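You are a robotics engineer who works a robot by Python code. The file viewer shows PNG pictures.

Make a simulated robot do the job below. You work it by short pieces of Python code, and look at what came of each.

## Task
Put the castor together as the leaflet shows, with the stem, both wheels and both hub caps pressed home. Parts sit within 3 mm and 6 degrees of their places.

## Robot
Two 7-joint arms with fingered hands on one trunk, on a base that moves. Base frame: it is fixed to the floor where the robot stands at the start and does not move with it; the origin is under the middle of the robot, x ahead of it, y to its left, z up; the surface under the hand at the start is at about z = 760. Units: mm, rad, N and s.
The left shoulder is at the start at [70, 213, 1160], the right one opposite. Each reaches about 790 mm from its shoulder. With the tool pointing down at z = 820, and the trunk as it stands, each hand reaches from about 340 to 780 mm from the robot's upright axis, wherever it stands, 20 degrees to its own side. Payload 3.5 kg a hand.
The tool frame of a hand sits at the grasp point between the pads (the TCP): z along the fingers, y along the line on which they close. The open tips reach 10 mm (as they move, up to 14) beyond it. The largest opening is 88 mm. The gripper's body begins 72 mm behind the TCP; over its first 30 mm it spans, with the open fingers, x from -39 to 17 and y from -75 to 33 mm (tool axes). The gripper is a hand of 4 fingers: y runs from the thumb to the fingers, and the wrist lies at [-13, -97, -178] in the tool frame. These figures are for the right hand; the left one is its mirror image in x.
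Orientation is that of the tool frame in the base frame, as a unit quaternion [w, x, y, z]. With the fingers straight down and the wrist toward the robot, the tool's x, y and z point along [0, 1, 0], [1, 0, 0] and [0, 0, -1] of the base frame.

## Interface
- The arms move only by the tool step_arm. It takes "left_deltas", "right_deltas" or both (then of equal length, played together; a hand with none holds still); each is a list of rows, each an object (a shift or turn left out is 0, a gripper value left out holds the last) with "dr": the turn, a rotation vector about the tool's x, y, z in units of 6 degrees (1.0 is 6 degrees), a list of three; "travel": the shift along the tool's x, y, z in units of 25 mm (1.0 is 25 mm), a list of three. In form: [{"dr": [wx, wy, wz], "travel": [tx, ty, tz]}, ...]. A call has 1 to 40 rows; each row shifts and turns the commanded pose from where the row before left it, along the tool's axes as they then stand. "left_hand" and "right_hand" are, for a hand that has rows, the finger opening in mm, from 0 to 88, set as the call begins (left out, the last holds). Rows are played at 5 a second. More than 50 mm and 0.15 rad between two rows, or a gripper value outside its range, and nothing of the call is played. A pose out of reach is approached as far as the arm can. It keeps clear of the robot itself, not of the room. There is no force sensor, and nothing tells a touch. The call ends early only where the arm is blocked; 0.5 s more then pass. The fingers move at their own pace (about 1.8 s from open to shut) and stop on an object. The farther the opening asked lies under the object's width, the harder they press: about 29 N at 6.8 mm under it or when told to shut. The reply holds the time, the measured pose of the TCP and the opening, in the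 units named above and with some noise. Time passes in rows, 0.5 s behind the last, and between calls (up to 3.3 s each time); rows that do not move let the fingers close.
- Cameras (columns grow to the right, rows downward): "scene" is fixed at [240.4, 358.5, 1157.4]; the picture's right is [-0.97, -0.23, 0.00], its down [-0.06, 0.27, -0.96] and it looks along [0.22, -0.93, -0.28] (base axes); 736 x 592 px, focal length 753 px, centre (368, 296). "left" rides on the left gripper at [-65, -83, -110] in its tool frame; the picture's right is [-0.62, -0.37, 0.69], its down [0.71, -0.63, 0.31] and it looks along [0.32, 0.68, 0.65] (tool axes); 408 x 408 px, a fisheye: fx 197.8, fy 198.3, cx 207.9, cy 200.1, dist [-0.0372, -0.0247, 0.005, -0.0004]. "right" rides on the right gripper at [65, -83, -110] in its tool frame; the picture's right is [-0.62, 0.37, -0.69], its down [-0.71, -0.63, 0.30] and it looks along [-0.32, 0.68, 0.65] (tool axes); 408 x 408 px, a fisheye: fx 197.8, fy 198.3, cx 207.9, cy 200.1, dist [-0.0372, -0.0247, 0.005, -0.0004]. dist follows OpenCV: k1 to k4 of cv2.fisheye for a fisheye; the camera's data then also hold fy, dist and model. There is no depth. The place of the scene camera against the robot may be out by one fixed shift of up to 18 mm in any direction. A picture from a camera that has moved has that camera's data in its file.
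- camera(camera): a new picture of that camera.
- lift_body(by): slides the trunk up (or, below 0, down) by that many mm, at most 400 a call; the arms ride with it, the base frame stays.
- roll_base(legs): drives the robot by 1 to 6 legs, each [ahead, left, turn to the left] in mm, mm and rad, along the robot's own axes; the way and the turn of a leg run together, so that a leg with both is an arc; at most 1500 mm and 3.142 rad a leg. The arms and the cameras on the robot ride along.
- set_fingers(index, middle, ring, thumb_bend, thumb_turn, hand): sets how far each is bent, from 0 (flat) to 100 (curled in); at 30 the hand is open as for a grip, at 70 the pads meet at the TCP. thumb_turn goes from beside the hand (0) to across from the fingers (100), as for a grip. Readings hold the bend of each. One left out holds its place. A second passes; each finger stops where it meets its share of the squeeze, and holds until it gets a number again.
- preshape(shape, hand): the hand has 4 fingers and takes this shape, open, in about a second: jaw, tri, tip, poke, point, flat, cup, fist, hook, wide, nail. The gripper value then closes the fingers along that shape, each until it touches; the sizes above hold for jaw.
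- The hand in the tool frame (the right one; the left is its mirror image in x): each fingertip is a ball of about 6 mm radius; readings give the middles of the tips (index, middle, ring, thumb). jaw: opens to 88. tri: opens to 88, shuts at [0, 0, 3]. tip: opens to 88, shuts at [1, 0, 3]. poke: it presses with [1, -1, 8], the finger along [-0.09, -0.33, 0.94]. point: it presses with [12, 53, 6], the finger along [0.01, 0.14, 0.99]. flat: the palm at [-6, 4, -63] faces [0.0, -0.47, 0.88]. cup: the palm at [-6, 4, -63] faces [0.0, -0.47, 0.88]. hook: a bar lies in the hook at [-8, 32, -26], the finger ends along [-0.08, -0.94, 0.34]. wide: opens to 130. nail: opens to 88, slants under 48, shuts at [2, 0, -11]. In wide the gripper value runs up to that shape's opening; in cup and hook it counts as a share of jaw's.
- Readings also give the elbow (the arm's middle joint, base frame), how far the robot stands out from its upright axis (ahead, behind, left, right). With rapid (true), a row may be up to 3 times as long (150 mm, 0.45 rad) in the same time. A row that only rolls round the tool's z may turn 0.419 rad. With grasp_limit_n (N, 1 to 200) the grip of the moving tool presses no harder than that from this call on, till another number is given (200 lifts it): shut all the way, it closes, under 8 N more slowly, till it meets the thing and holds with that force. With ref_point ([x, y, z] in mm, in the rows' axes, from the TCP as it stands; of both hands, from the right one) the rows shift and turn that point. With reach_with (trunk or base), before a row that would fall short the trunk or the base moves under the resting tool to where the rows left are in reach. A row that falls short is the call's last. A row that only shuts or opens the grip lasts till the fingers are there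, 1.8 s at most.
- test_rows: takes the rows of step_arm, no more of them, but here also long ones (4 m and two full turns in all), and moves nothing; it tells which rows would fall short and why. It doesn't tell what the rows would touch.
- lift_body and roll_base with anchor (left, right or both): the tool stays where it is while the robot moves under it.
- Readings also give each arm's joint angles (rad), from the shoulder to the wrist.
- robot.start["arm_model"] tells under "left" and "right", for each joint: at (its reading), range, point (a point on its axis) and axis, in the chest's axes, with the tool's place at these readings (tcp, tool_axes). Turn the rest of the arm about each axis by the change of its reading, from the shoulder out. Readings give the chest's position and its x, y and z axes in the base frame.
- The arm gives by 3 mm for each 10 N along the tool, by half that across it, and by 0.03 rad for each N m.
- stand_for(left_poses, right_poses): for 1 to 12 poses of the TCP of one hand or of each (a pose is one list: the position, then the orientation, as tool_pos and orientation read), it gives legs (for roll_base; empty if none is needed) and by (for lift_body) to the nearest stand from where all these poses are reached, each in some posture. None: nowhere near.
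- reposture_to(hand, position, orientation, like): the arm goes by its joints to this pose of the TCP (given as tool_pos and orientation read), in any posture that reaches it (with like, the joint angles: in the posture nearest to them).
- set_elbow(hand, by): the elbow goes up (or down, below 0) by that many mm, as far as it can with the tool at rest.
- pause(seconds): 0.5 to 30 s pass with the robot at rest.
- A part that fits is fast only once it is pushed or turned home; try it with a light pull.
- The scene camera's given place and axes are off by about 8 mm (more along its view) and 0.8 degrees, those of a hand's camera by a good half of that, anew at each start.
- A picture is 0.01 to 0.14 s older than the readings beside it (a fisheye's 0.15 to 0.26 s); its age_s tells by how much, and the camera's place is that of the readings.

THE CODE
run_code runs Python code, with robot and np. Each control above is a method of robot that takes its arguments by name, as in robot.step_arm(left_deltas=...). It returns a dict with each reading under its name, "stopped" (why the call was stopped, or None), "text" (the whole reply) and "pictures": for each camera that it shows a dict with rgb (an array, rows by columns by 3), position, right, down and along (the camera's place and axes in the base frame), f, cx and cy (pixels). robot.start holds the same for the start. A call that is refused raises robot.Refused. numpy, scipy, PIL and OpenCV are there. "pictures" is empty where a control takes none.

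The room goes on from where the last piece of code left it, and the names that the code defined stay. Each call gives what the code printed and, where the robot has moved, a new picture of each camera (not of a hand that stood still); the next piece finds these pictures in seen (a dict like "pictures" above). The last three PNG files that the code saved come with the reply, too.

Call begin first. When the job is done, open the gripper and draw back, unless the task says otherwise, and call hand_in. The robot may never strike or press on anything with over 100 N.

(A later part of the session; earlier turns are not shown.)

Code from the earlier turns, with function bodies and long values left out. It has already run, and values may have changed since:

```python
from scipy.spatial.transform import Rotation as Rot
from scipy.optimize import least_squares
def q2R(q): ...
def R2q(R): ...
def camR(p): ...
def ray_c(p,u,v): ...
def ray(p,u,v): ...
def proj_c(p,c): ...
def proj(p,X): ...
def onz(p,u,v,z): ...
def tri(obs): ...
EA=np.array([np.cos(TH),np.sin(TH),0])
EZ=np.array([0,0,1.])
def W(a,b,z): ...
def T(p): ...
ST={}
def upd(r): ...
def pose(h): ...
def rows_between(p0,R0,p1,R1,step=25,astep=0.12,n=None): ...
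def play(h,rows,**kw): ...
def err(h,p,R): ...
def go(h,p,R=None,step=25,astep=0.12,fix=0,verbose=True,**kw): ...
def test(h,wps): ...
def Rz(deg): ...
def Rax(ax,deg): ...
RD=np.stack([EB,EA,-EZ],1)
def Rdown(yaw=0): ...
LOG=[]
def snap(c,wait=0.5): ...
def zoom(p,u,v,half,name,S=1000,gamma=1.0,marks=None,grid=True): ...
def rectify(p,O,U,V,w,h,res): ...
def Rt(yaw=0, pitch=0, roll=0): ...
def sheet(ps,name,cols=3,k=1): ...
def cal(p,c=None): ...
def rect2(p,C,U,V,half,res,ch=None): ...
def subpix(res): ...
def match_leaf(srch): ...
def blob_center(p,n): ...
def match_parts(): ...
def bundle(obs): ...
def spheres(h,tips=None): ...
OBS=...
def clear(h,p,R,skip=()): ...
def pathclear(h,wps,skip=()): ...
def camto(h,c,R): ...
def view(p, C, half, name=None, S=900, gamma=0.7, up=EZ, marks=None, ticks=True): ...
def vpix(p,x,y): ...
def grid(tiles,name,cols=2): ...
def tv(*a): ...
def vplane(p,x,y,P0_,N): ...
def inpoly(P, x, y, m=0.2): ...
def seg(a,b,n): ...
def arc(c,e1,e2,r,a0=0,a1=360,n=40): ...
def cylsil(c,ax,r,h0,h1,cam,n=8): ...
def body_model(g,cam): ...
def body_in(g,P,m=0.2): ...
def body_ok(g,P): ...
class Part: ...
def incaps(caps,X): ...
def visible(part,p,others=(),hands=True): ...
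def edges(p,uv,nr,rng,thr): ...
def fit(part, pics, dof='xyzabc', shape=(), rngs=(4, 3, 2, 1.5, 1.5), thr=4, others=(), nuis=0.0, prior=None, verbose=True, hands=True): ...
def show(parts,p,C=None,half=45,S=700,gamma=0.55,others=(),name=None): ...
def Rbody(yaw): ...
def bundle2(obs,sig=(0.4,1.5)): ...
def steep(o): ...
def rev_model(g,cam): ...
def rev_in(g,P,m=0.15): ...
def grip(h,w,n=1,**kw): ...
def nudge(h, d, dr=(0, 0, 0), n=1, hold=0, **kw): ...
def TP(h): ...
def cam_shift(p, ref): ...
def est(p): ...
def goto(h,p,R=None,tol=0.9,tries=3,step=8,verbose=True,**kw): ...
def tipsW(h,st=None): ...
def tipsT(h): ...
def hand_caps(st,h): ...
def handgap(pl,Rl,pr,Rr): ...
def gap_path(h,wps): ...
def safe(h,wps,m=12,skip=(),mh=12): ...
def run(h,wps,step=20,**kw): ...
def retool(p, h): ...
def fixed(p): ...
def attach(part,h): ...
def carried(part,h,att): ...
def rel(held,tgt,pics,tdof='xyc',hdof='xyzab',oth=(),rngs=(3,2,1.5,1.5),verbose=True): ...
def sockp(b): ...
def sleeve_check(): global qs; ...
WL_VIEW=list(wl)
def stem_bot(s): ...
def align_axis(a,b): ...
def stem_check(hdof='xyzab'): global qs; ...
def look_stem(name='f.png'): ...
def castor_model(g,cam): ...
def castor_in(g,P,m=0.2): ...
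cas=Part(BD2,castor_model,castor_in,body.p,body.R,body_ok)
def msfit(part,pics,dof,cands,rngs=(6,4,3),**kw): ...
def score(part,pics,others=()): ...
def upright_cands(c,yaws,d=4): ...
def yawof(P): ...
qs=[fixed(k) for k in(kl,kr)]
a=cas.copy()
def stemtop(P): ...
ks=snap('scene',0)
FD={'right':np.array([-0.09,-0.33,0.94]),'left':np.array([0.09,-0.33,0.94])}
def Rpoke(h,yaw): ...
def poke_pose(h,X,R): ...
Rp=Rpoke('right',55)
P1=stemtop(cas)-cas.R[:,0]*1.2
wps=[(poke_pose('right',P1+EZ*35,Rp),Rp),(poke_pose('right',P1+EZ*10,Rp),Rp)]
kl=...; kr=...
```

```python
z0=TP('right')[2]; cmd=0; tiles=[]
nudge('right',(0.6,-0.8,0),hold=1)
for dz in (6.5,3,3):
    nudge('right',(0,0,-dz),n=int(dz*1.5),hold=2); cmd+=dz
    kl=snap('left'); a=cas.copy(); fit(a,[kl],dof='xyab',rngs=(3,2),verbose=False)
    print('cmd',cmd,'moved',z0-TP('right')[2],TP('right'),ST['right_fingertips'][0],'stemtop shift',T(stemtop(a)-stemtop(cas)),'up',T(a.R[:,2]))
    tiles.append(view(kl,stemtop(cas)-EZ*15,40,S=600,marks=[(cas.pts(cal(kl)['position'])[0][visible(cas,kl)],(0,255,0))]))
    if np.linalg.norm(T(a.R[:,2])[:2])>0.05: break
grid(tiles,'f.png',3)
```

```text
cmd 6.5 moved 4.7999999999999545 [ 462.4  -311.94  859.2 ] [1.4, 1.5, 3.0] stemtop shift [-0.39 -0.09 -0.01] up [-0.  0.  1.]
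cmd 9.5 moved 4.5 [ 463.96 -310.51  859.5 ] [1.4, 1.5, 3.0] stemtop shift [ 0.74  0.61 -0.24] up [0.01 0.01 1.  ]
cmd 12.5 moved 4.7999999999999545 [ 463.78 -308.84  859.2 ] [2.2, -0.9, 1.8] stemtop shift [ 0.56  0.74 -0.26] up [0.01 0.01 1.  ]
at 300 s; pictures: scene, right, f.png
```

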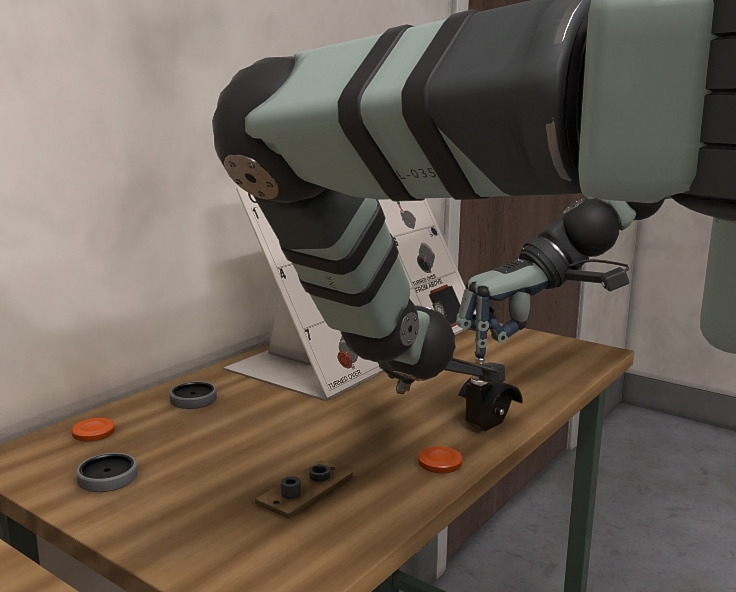

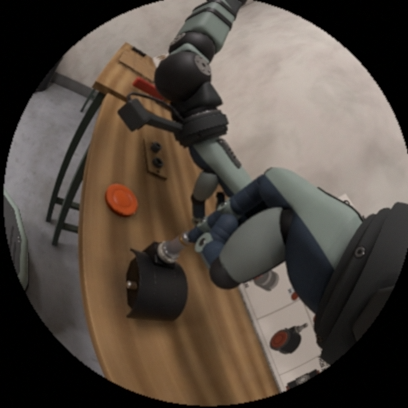

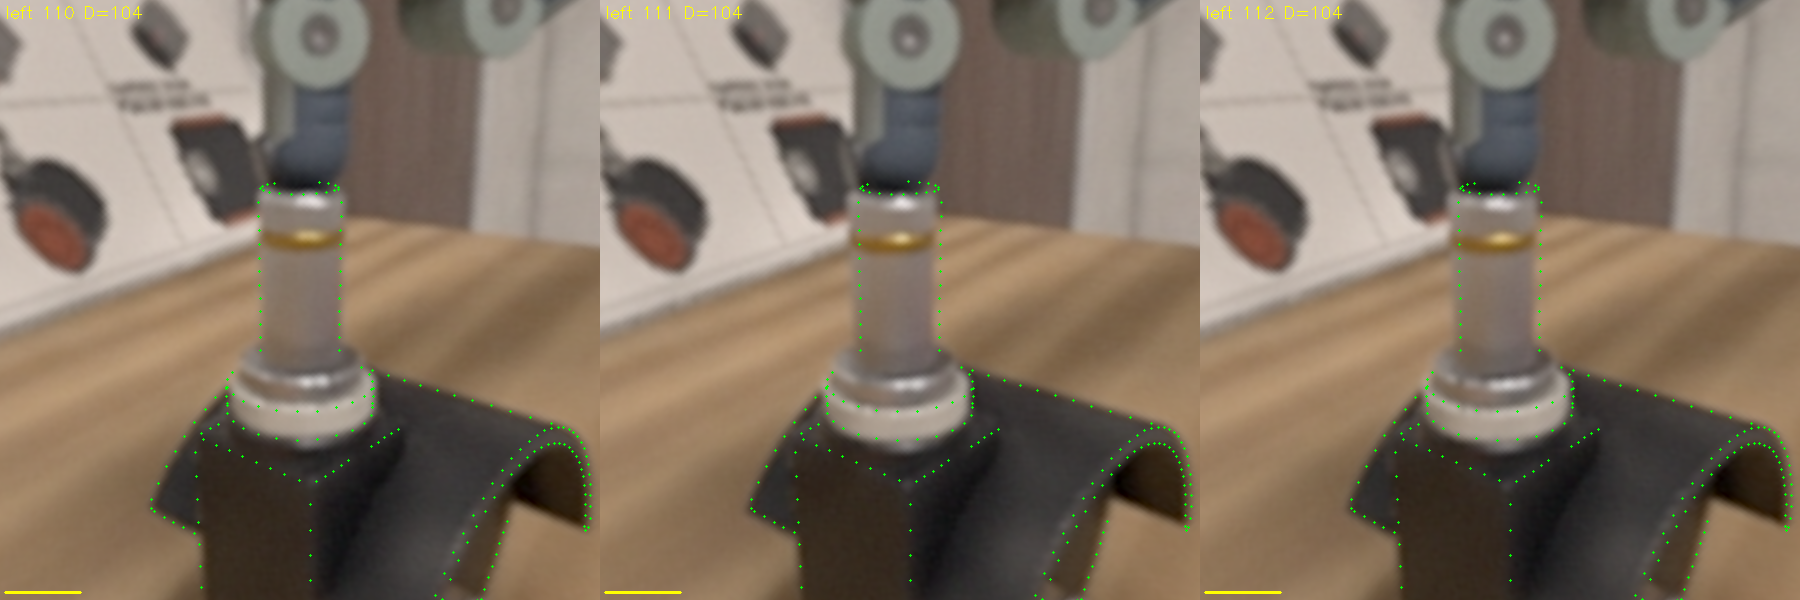

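```python
nudge('right',(-0.4,-0.8,-4),n=6,hold=3); cmd+=4
kl=snap('left'); print('cmd',cmd,'moved',z0-TP('right')[2],TP('right'),ST['right_fingertips'][0])
t1=view(kl,stemtop(cas)-EZ*15,30,S=600)
nudge('right',(0,0,14),n=10); nudge('right',(0,0,25),n=3)
kl=snap('left'); kr=snap('right',0)
fit(cas,[kl,kr],dof='xyc',nuis=1,rngs=(4,3,2)); qs=[fixed(k) for k in(kl,kr)]
a=cas.copy(); fit(a,qs,dof='z',shape=['st','ft'],rngs=(2,1.5))
grid([t1,view(LOG[102],stemtop(cas)-EZ*15,30,S=600),view(kl,stemtop(cas)-EZ*15,30,S=600)],'f.png',3)
```

```text
cmd 16.5 moved 5.399999999999977 [ 463.97 -308.76  858.6 ] [2.2, -0.9, 1.8]
fit T [ 457.88 -327.27  782.4 ] moved [-0.9  -0.22  0.  ] turn [ 0.    0.   -0.28] sd [0.36 0.36 0.17] n 508 med|r| 0.29 {}
fit T [ 457.88 -327.27  782.46] moved [0.   0.   0.06] turn [0. 0. 0.] sd [0.07] n 479 med|r| 0.25 {'st': np.float64(30.79), 'ft': np.float64(3.94)}
at 307 s; pictures: scene, right, f.png
```

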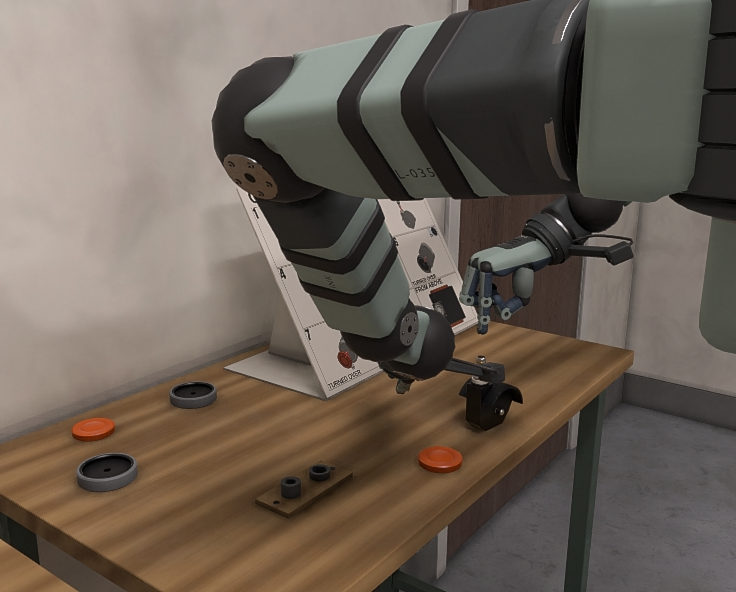

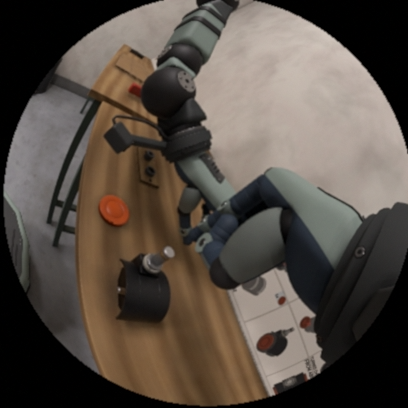

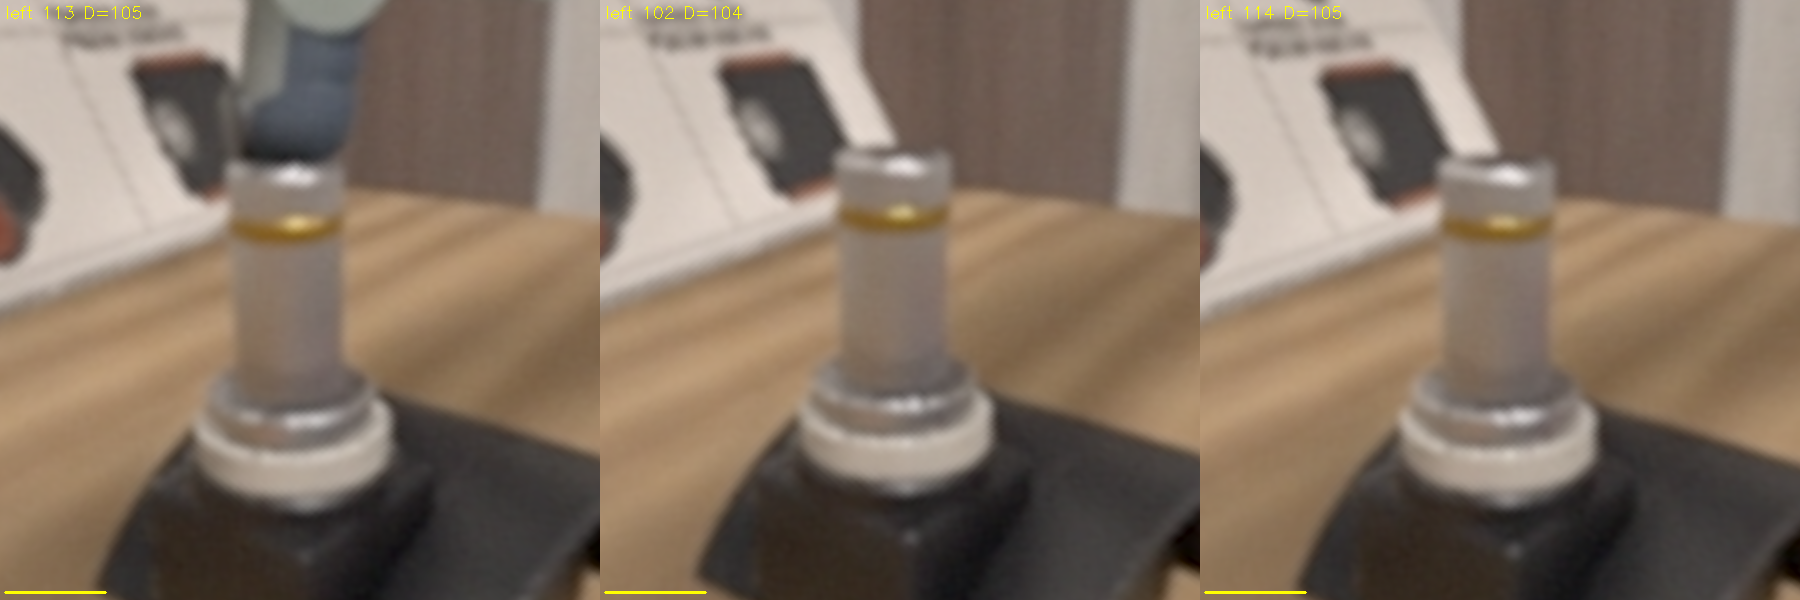

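```python
AM=robot.start['arm_model']
def fk(h,q):
    m=AM[h]; R=np.eye(3); t=np.zeros(3); el=None
    for i in range(7):
        ax=np.array(m['axis'][i],float); ax/=np.linalg.norm(ax); pt=np.array(m['point'][i],float)
        if i==3: el=R@pt+t
        Ri=Rot.from_rotvec(ax*(q[i]-m['at'][i])).as_matrix(); t=R@(pt-Ri@pt)+t; R=R@Ri
    C=np.array(ST['chest axes']).T; c=np.array(ST['chest position'])
    return c+C@(R@np.array(m['tcp'])+t), C@R@np.array(m['tool_axes']).T, c+C@el
for h in('left','right'):
    p,R,el=fk(h,ST[h+'_joint angles']); print(h,p-pose(h)[0],np.degrees(Rot.from_matrix(R@pose(h)[1].T).as_rotvec()),el-ST[h+'_elbow'])
def ik(h,p,R,q0=None,shift=(0,0,0),w=3.):
    rg=np.array(AM[h]['range']); q0=np.clip(np.array(ST[h+'_joint angles'] if q0 is None else q0),rg[:,0]+.01,rg[:,1]-.01); mid=rg.mean(1); hr=(rg[:,1]-rg[:,0])/2; p=p-W(*shift)
    def f(q):
        a,b,_=fk(h,q); return np.concatenate([a-p,Rot.from_matrix(b@R.T).as_rotvec()*200,w*((q-mid)/hr)**3])
    s=least_squares(f,q0,bounds=(rg[:,0],rg[:,1]),max_nfev=60); q=s.x
    return dict(err=round(float(np.linalg.norm(s.fun[:6])),1),q=q,margin=round(float(np.minimum(q-rg[:,0],rg[:,1]-q).min()),2),elbow=T(fk(h,q)[2]))
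def Rside(h,yaw,lean): return Rz(yaw)@Rax(EA,-lean if h=='left' else lean)@RD
print(T(Rside('left',0,90)[:,2]),T(Rside('right',0,90)[:,2]))
qL=[2.2,0.3,0.3,1.9,0,0.3,0]
for pos in [(460,-306,840),(520,-250,840),(590,-200,840)]:
    for yaw in(80,50,25,0,-25):
        print(pos,yaw,ik('left',W(*pos),Rside('left',yaw,80),qL))
print('place',ik('left',W(580,-160,790),Rt(28),qL))
# plate corners
pts=[]
for p in (LOG[14],LOG[5],LOG[76],LOG[77]): pts.append(view(p,W(528,-100,766),45,S=600,gamma=0.9))
grid(pts,'f.png')
```

```text
left [-1.77  0.71  1.43] [-0.17 -0.16 -0.09] [ 3.73 -0.15 -0.29]
right [-0.12  1.46  1.41] [-0.02  0.03  0.11] [3.94 0.57 0.45]
[ 0. -1.  0.] [-0.  1.  0.]
(460, -306, 840) 80 {'err': 39.9, 'q': array([ 0.93, -0.4 ,  1.16,  1.18,  0.21,  2.01,  0.61]), 'margin': 0.0, 'elbow': array([314.76, -56.4 , 989.13])}
(460, -306, 840) 50 {'err': 0.1, 'q': array([ 1.11, -0.35,  0.96,  1.42,  0.37,  1.86,  0.82]), 'margin': 0.05, 'elbow': array([ 346.5 ,  -38.74, 1020.22])}
(460, -306, 840) 25 {'err': 0.0, 'q': array([ 0.33,  0.06,  1.63,  1.57, -0.95,  0.4 , -1.45]), 'margin': 0.46, 'elbow': array([209.78,  70.51, 875.85])}
(460, -306, 840) 0 {'err': 0.0, 'q': array([ 0.83,  0.27,  1.27,  1.61, -0.62,  0.34, -0.83]), 'margin': 0.68, 'elbow': array([320.4 , 136.88, 952.52])}
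(460, -306, 840) -25 {'err': 0.0, 'q': array([ 1.05,  0.26,  1.19,  1.4 , -0.37, -0.18, -0.55]), 'margin': 0.66, 'elbow': array([ 358.5 ,  134.58, 1000.39])}
(520, -250, 840) 80 {'err': 0.1, 'q': array([ 0.96, -0.39,  1.13,  1.03,  0.13,  2.  ,  0.56]), 'margin': 0.01, 'elbow': array([321.25, -52.83, 994.36])}
(520, -250, 840) 50 {'err': 0.1, 'q': array([ 1.25, -0.19,  0.89,  1.51,  0.32,  1.74,  0.86]), 'margin': 0.21, 'elbow': array([ 377.44,    5.1 , 1048.81])}
(520, -250, 840) 25 {'err': 0.0, 'q': array([ 0.58,  0.24,  1.52,  1.59, -0.89,  0.49, -1.14]), 'margin': 0.58, 'elbow': array([269.97, 125.29, 908.71])}
(520, -250, 840) 0 {'err': 0.0, 'q': array([ 0.99,  0.38,  1.19,  1.53, -0.6 ,  0.21, -0.6 ]), 'margin': 0.78, 'elbow': array([342.07, 167.65, 990.31])}
(520, -250, 840) -25 {'err': 0.0, 'q': array([ 1.11,  0.31,  1.15,  1.22, -0.42, -0.39, -0.41]), 'margin': 0.71, 'elbow': array([ 364.66,  149.2 , 1016.95])}
(590, -200, 840) 80 {'err': 0.1, 'q': array([ 1.05, -0.25,  1.13,  1.05,  0.05,  1.84,  0.5 ]), 'margin': 0.15, 'elbow': array([ 349.6 ,  -13.71, 1006.46])}
(590, -200, 840) 50 {'err': 0.0, 'q': array([ 1.35, -0.1 ,  0.64,  1.45, -0.46,  1.54,  0.35]), 'margin': 0.31, 'elbow': array([ 391.9 ,   38.75, 1069.11])}
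(590, -200, 840) 25 {'err': 0.0, 'q': array([ 0.87,  0.34,  1.32,  1.47, -0.79,  0.52, -0.72]), 'margin': 0.68, 'elbow': array([324.86, 156.87, 963.96])}
(590, -200, 840) 0 {'err': 0.0, 'q': array([ 1.09,  0.4 ,  1.14,  1.31, -0.57,  0.02, -0.38]), 'margin': 0.8, 'elbow': array([ 354.95,  174.46, 1014.26])}
(590, -200, 840) -25 {'err': 0.0, 'q': array([ 1.09,  0.25,  1.24,  0.83, -0.41, -0.71, -0.31]), 'margin': 0.65, 'elbow': array([ 365.21,  130.73, 1010.28])}
place {'err': 0.1, 'q': array([ 1.55, -0.31,  1.  ,  1.02,  1.27,  0.35,  0.33]), 'margin': 0.09, 'elbow': array([ 385.29,  -30.14, 1132.88])}
at 307 s; pictures: f.png
```

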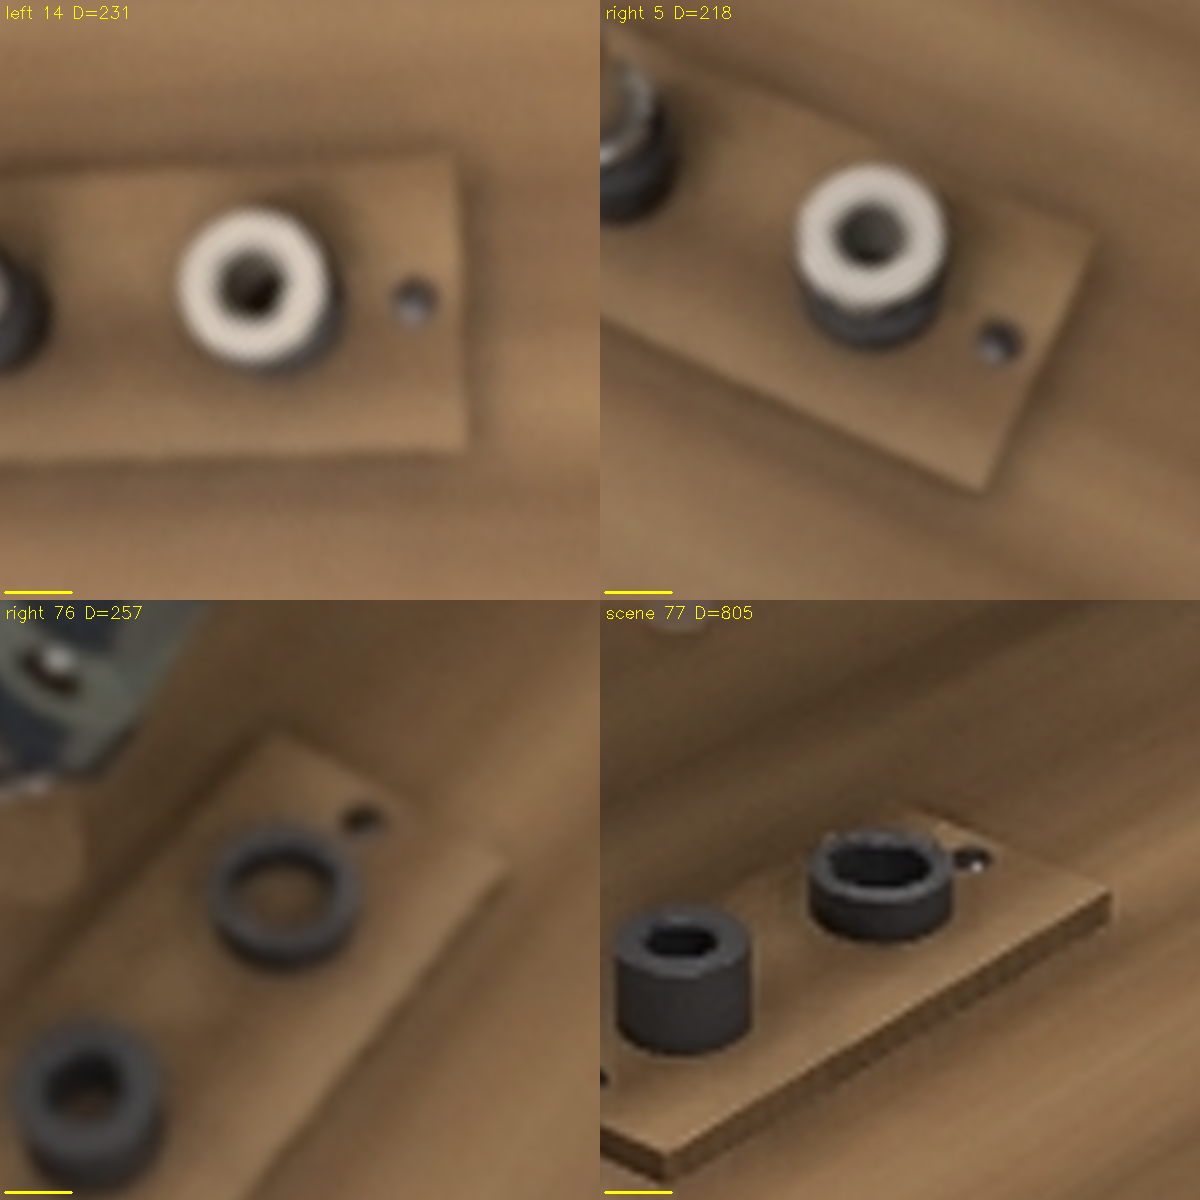

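```python
nudge('right',(0,0,15),n=2)
go('right',stemtop(cas)+EZ*45,Rt(55))
upd(robot.preshape(shape='tri',hand='right')); grip('right',26,n=6,grasp_limit_n=7)
Rg=Rt(55)
goto('right',stemtop(cas)-Rg@np.array([-0.6,2.0,-9]),Rg,step=5)
grip('right',0,n=10,grasp_limit_n=7)
grip('right',0,n=3,grasp_limit_n=11)
att=attach(cas,'right')
nudge('right',(0,0,8),n=8,hold=2)
kl=snap('left'); kr=snap('right',0); carried(cas,'right',att); print(ST['right_gripper_width'],ST['right_fingertips'])
fit(cas,[kl,kr],rngs=(8,6,4,3,2)); print('up',T(cas.R[:,2]),yawof(cas))
grid([show(cas,k,C=cas.p+EZ*20,half=60,S=700) for k in(kl,kr)],'f.png',2)
```

```text
right at T [ 461.64 -306.39  897.1 ] err [-0.58 -0.26  0.23] [-0.1   0.06  0.01] w 0.0
right ask 26 width 26.8 tips [[6.9, 18.9, 3.2], [-7.0, 18.7, 2.4], [-20.7, -5.9, -46.2], [-0.3, -18.4, 2.6]] [59.0, 59.0, 95.0, 58.0, 100.0]
right at T [ 459.92 -308.22  843.  ] err [-0.5   0.28  0.33] [ 0.11 -0.01  0.11] w 26.8 j [2.018, 1.005, 0.639, 2.162, 0.339, 0.119, -1.571]
right ask 0 width 3.3 tips [[6.9, 7.3, 2.6], [-8.3, 8.4, 3.6], [-21.1, -4.3, -55.4], [-0.1, -9.3, 1.8]] [70.0, 68.0, 100.0, 68.0, 100.0]
right ask 0 width 3.6 tips [[6.9, 6.0, 3.3], [-7.5, 7.7, 4.1], [-21.1, -4.3, -55.4], [-0.3, -8.4, 2.2]] [70.0, 68.0, 100.0, 68.0, 100.0]
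3.4 [[7.1, 4.8, 2.6], [-8.1, 8.1, 2.8], [-21.4, -2.9, -55.3], [-0.3, -8.4, 2.2]]
fit T [ 456.18 -324.7   787.07] moved [-2.17  1.43  0.07] turn [ 1.16  2.3  -0.64] sd [0.07 0.09 0.08 0.13 0.12 0.17] n 427 med|r| 0.43 {}
up [ 0.04 -0.02  1.  ] -9.420045659474804
at 323 s; pictures: scene, right, f.png
```

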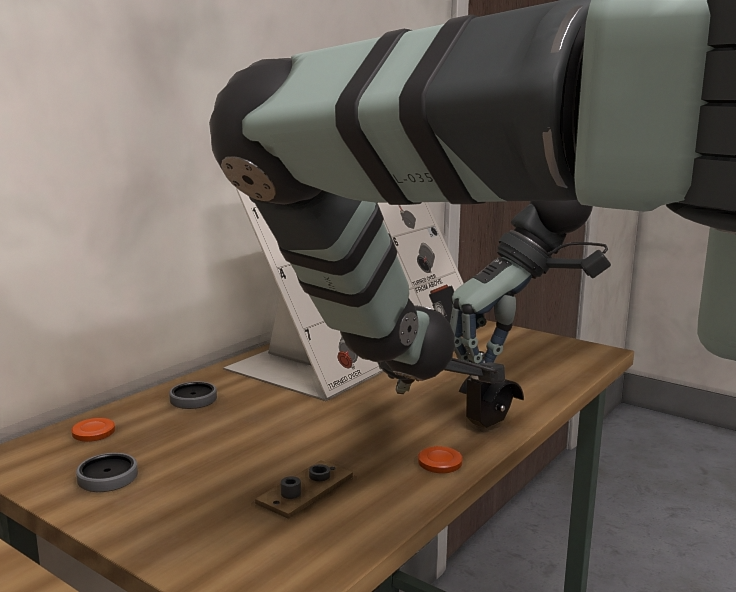

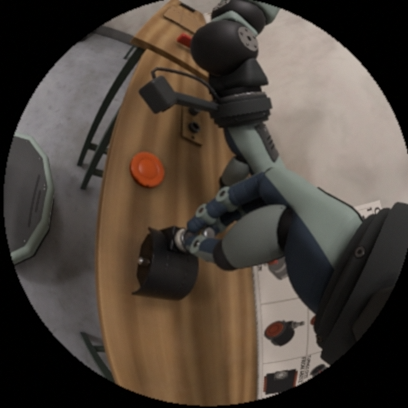

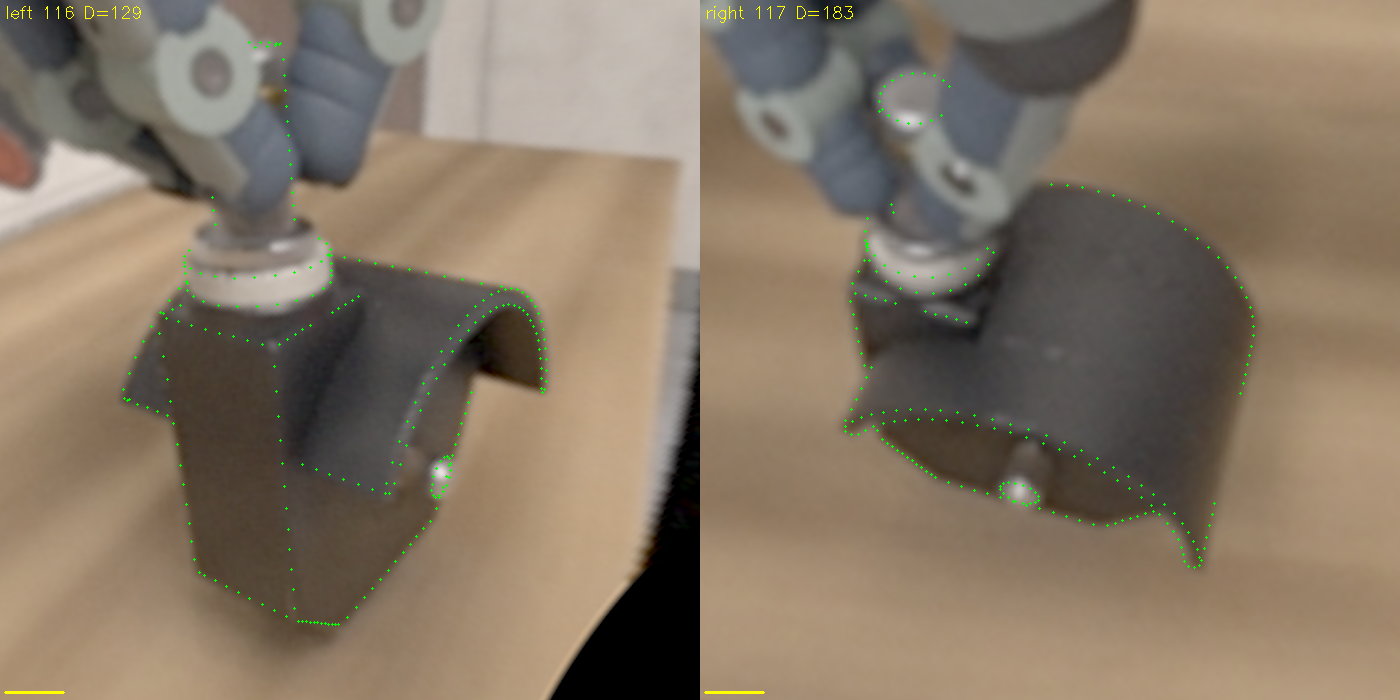

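```python
att=attach(cas,'right')
run('left',[WL_VIEW[1],(W(560,-60,920),Rt(-25,20)),(W(560,40,940),Rt(-15,10))],step=15)
del OBS['body']; OBS['holder']=(W(529,-76,0),45,780)
def tool_for(att,p,R): Rt_=R@att[1].T; return p-Rt_@att[0],Rt_
nudge('right',(0,0,10),n=4)
wps=[tool_for(att,W(480,-300,798),Rbody(-45)),tool_for(att,W(505,-280,796),Rbody(-90))]
if safe('right',wps):
    p0,R0=pose('right'); rows=rows_between(p0,R0,*wps[0],8,0.06)+rows_between(*wps[0],*wps[1],8,0.06); play('right',rows)
    kl=snap('left'); kr=snap('right',0); ks=snap('scene',0); carried(cas,'right',att)
    fit(cas,[kl,kr,ks],rngs=(6,4,3,2)); print('up',T(cas.R[:,2]),yawof(cas),ST['right_joint angles'])
    grid([show(cas,k,C=cas.p+EZ*20,half=60,S=600) for k in(kl,kr,ks)],'f.png',3)
```

```text
left at T [558.48  40.62 938.4 ] err [ 1.52 -0.62  1.6 ] [0.34 0.24 0.19] w 12.4 j [2.231, 0.728, 0.635, 2.138, 0.44, 0.497, -0.693] elbow [ 306.47  267.54 1283.5 ]
OK [array([ 492.6 , -285.41,  858.87]), array([ 524.22, -278.59,  856.87])] [(88.4, 'table', 1), (86.4, 'table', 1)] [(213.7, 15, 15), (143.0, 15, 15)] every row is in reach
fit T [ 504.58 -280.38  796.49] moved [-1.29  1.18  0.37] turn [ 1.33 -1.01  1.33] sd [0.12 0.13 0.13 0.16 0.2  0.19] n 471 med|r| 0.38 {}
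up [-0.02 -0.02  1.  ] -88.45319519846747 [1.948, 0.209, 0.817, 1.981, 1.216, 0.433, 0.602]
at 336 s; pictures: scene, right, left, f.png
```

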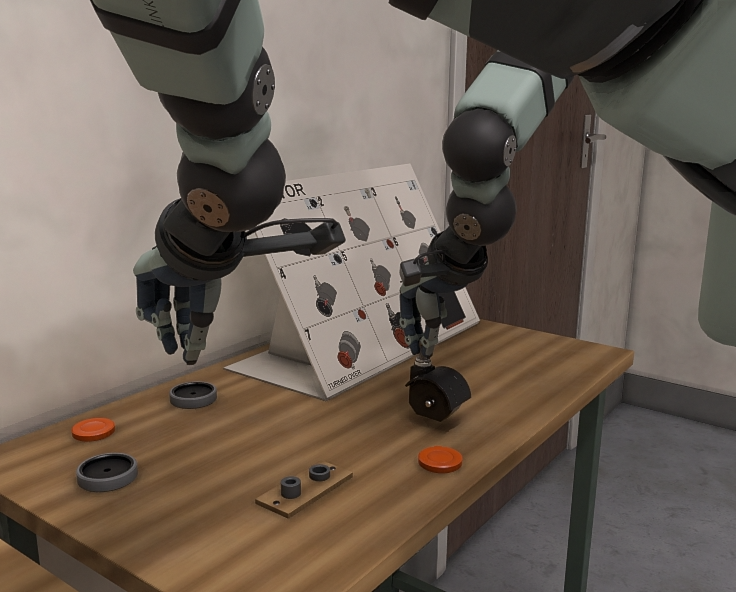

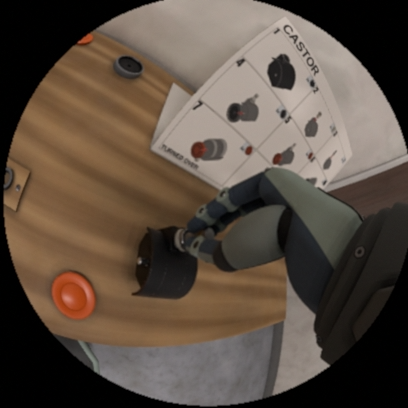

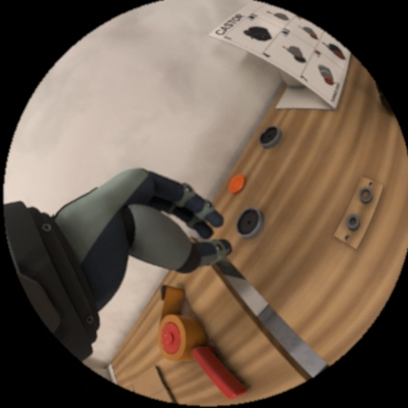

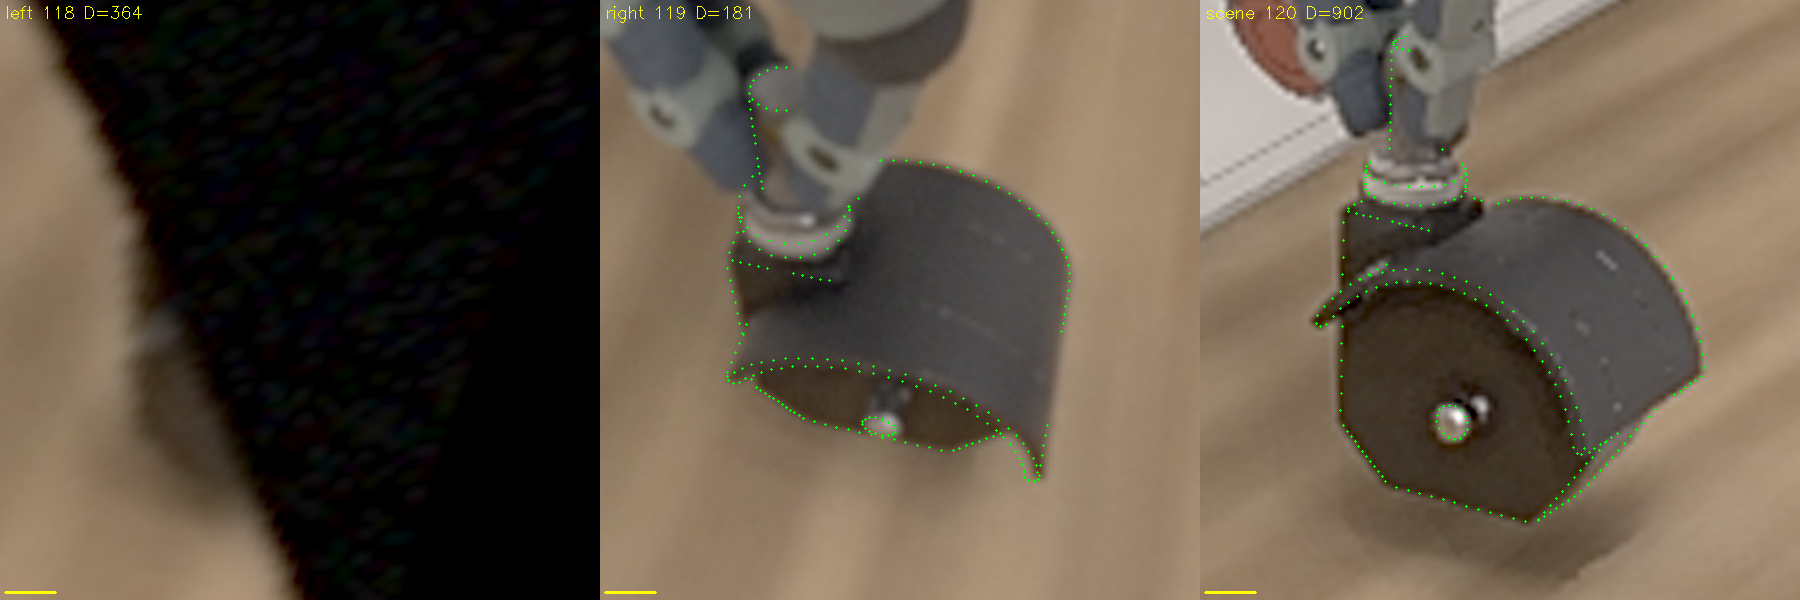

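```python
att=attach(cas,'right')
goto('right',*tool_for(att,W(505,-280,786),Rbody(-90)),step=4)
nudge('right',(0,0,-4.3),n=5,hold=1)
grip('right',28,n=5,grasp_limit_n=7)
nudge('right',(0,0,35),n=6)
wps=[(W(540,-370,900),Rt(10)),(W(570,-400,850),Rt(25,15))]
OBS['body']=(W(505,-280,0),42,855)
if safe('right',wps): run('right',wps,step=15)
kr=snap('right'); ks=snap('scene',0); cas.p=W(505,-280,782.4); cas.R=Rbody(-90)
fit(cas,[kr,ks],dof='xyc',rngs=(6,4,3,2)); print(yawof(cas))
grid([show(cas,k,C=cas.p+EZ*20,half=60,S=600) for k in(kr,ks)],'f.png',2)
```

```text
right at T [ 528.01 -279.98  845.6 ] err [-1.41  1.12  0.51] [ 0.07 -0.08  0.01] w 4.5 j [1.913, 0.169, 0.806, 1.916, 1.227, 0.405, 0.607]
right ask 28 width 27.9 tips [[7.3, 20.1, 2.6], [-6.4, 19.7, 3.2], [-21.6, -6.5, -47.4], [0.8, -20.8, 2.6]] [57.0, 58.0, 95.0, 58.0, 100.0]
OK [array([ 540., -370.,  900.]), array([ 570., -400.,  850.])] [(12.8, 'body', 0), (59.9, 'body', 3)] [(136.5, 15, 15), (274.5, 15, 15)] every row is in reach
right at T [ 570.2  -399.44  848.9 ] err [-0.2  -0.56  1.1 ] [-0.23  0.12 -0.2 ] w 27.9 j [1.983, 1.073, 0.461, 1.895, -0.093, 0.23, -1.428] elbow [ 265.31 -597.59 1196.6 ]
fit T [ 508.12 -277.73  782.4 ] moved [3.12 2.27 0.  ] turn [ 0.    0.   -6.91] sd [0.07 0.07 0.16] n 527 med|r| 0.31 {}
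-96.91411391492576
at 348 s; pictures: scene, right, f.png
```

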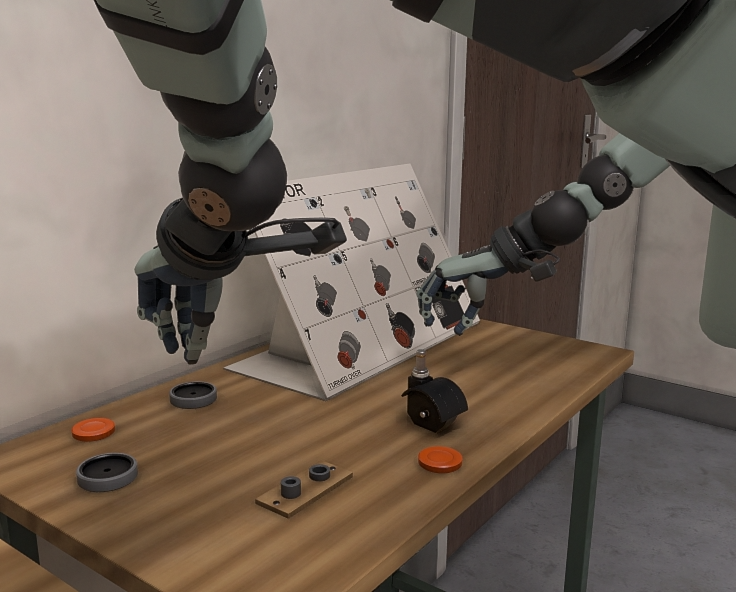

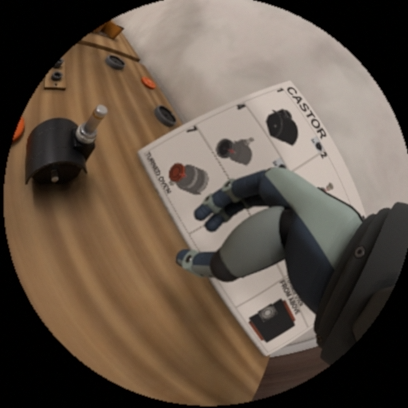

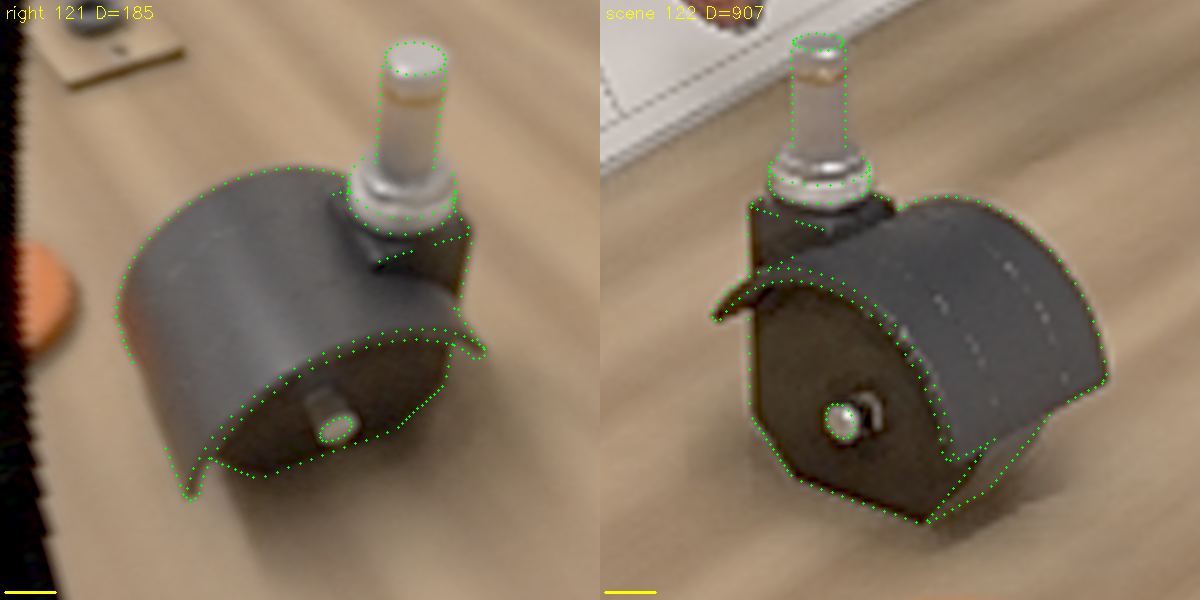

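```python
upd(robot.preshape(shape='tri',hand='left')); grip('left',32,n=5,grasp_limit_n=7)
def stem_at(P,w): return P.p+P.R@np.array([P.g['so'],0,w])
yw=yawof(cas)+90; RL=Rside('left',yw,86); print(T(RL[:,2]),T(-cas.R[:,1]))
G=stem_at(cas,58.7)-RL@np.array([0,0.5,2.5])
wps=[(W(545,-60,930),Rside('left',yw,30)),(W(545,-130,900),Rside('left',yw,65)),(G-RL[:,2]*50,RL)]
if safe('left',wps,m=8):
    run('left',wps,step=12)
    kl=snap('left'); kr=snap('right',0); ks=snap('scene',0)
    fit(cas,[kl,kr],dof='xyc',nuis=1); print(ST['left_fingertips'])
    grid([show(cas,k,C=cas.p+EZ*45,half=70,S=600) for k in(kl,kr,ks)],'f.png',3)
```

```text
left ask 32 width 31.8 tips [[-7.2, 21.5, 3.1], [7.2, 22.4, 2.7], [20.5, -6.2, -46.3], [-0.2, -22.1, 2.7]] [55.0, 55.0, 95.0, 56.0, 100.0]
[-0.12 -0.99 -0.07] [-0.12 -0.99  0.  ]
NOT OK [array([545., -60., 930.]), array([ 545., -130.,  900.]), array([ 534.65, -228.19,  844.76])] [(133.1, 'table2', 3), (97.6, 'holder', 8), (3.3, 'body', 3)] [(291.1, 0, 4), (221.6, 0, 4), (135.3, 0, 4)] every row is in reach
at 351 s; pictures: scene, left
```

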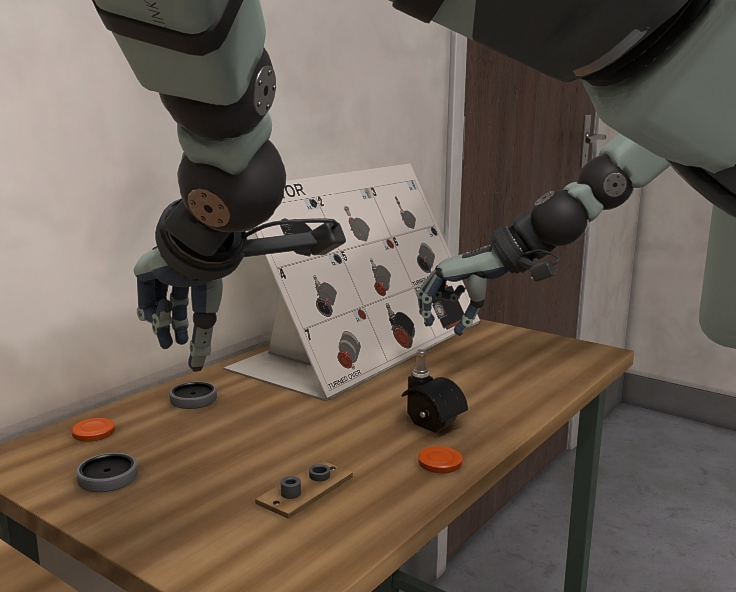

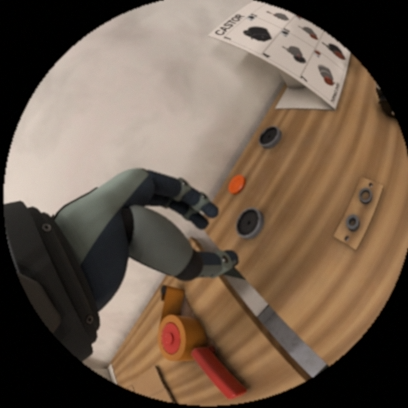

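```python
if safe('left',wps,m=8,skip=('body',)):
    run('left',wps,step=12)
    kl=snap('left'); kr=snap('right',0); ks=snap('scene',0)
    fit(cas,[kl,kr],dof='xyc',nuis=1); print(ST['left_fingertips'])
    grid([show(cas,k,C=cas.p+EZ*45,half=70,S=600) for k in(kl,kr,ks)],'f.png',3)
```

```text
OK [array([545., -60., 930.]), array([ 545., -130.,  900.]), array([ 534.65, -228.19,  844.76])] [(133.1, 'table2', 3), (97.6, 'holder', 8), (8.3, 'holder', 13)] [(291.1, 0, 4), (221.6, 0, 4), (135.3, 0, 4)] every row is in reach
left at T [ 534.44 -227.67  845.6 ] err [ 0.21 -0.52 -0.84] [-0.36 -0.18  0.08] w 31.8 j [1.077, 0.358, 1.025, 1.36, -0.723, -0.031, -0.36] elbow [ 350.21  163.45 1012.6 ]
fit T [ 507.56 -279.19  782.4 ] moved [-0.56 -1.46  0.  ] turn [0.   0.   0.04] sd [0.39 0.4  0.19] n 408 med|r| 0.27 {}
[[-7.2, 21.5, 3.1], [7.2, 22.4, 2.7], [20.5, -6.2, -46.3], [-0.2, -22.1, 2.7]]
at 357 s; pictures: scene, left, f.png
```

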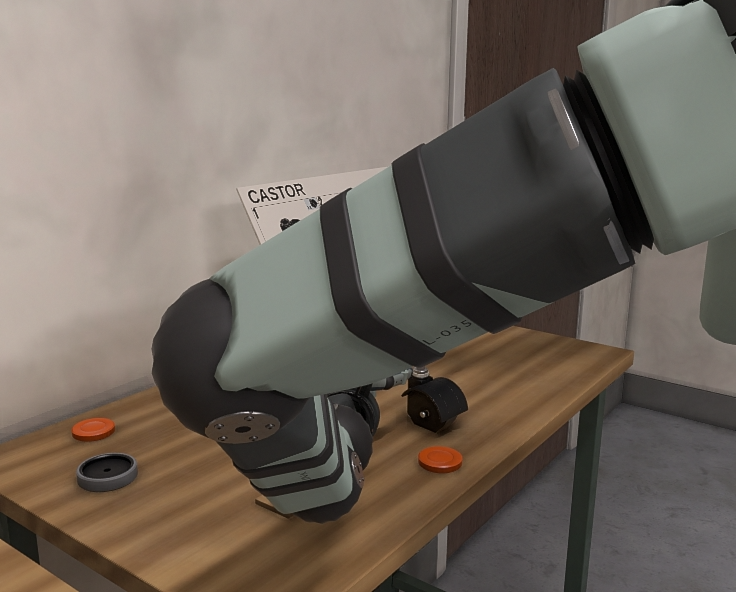

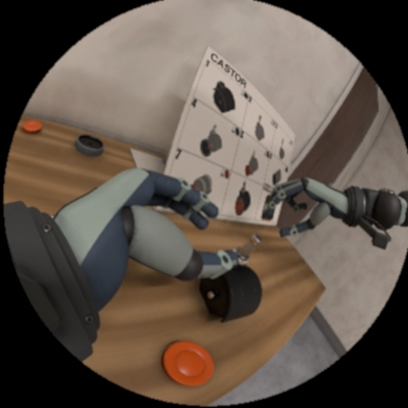

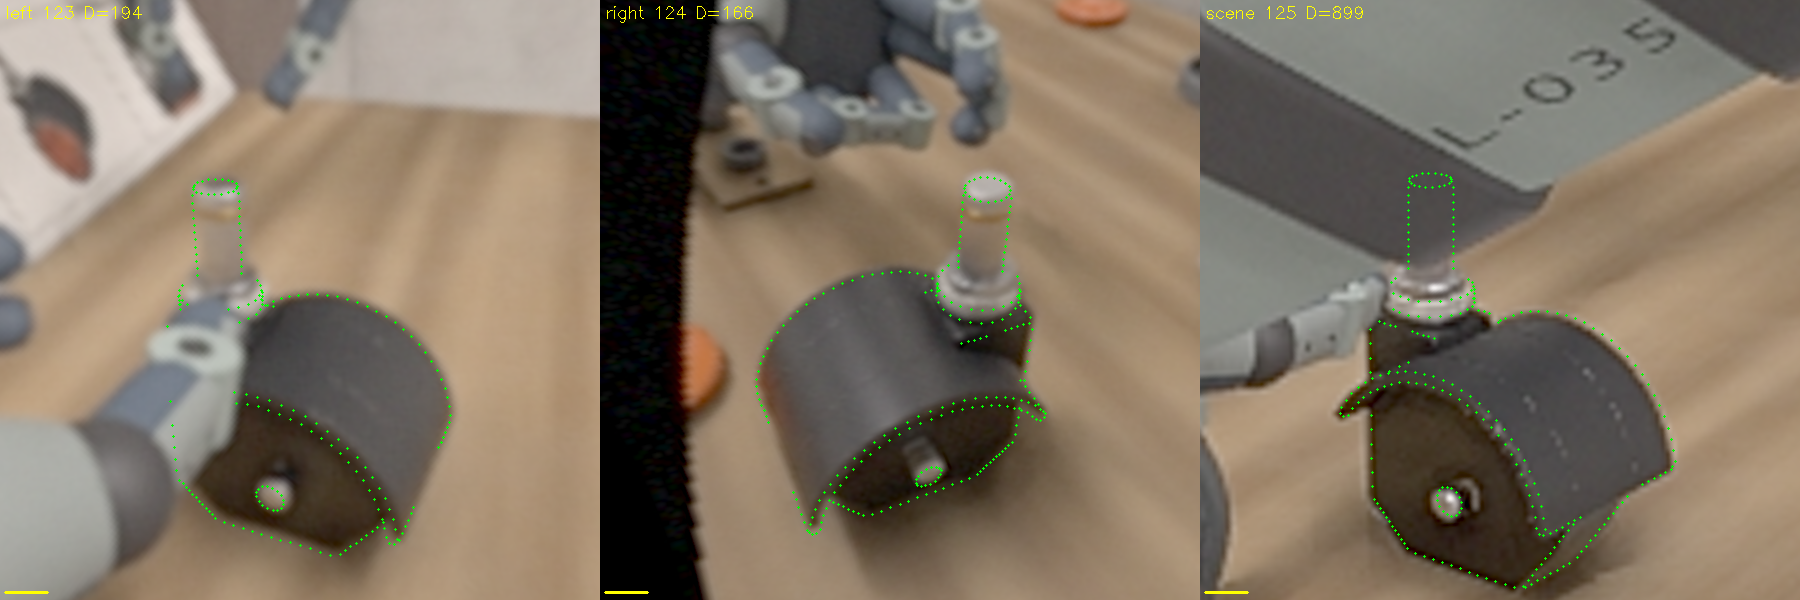

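```python
G=stem_at(cas,58.7)-RL@np.array([0,0.5,2.3])
goto('left',G-RL[:,2]*15,RL,step=6); goto('left',G,RL,step=3)
kl=snap('left'); kr=snap('right',0)
fit(cas,[kl,kr],dof='xyc',nuis=1); p,R=pose('left'); print('stem in tool',R.T@(stem_at(cas,58.7)-p),ST['left_fingertips'])
grid([view(k,stem_at(cas,55),40,S=700,marks=[(tipsW('left'),(255,0,0))]) for k in(kl,kr)],'f.png',2)
```

```text
left at T [ 529.39 -266.    840.4 ] err [0.48 1.5  1.91] [-0.07 -0.2   0.12] w 31.8 j [1.038, 0.271, 1.072, 1.311, -0.688, 0.005, -0.386]
left at T [ 528.57 -278.76  841.  ] err [-0.51 -0.59  0.26] [0.13 0.06 0.13] w 31.8 j [1.026, 0.234, 1.075, 1.283, -0.691, 0.016, -0.387]
fit T [ 507.57 -277.87  782.4 ] moved [0.01 1.32 0.  ] turn [0.  0.  0.1] sd [0.38 0.37 0.17] n 396 med|r| 0.25 {}
stem in tool [-0.41 -0.03  1.65] [[-7.2, 21.5, 3.1], [7.2, 22.4, 2.7], [20.5, -6.2, -46.3], [-0.2, -22.1, 2.7]]
at 364 s; pictures: scene, left, f.png
```

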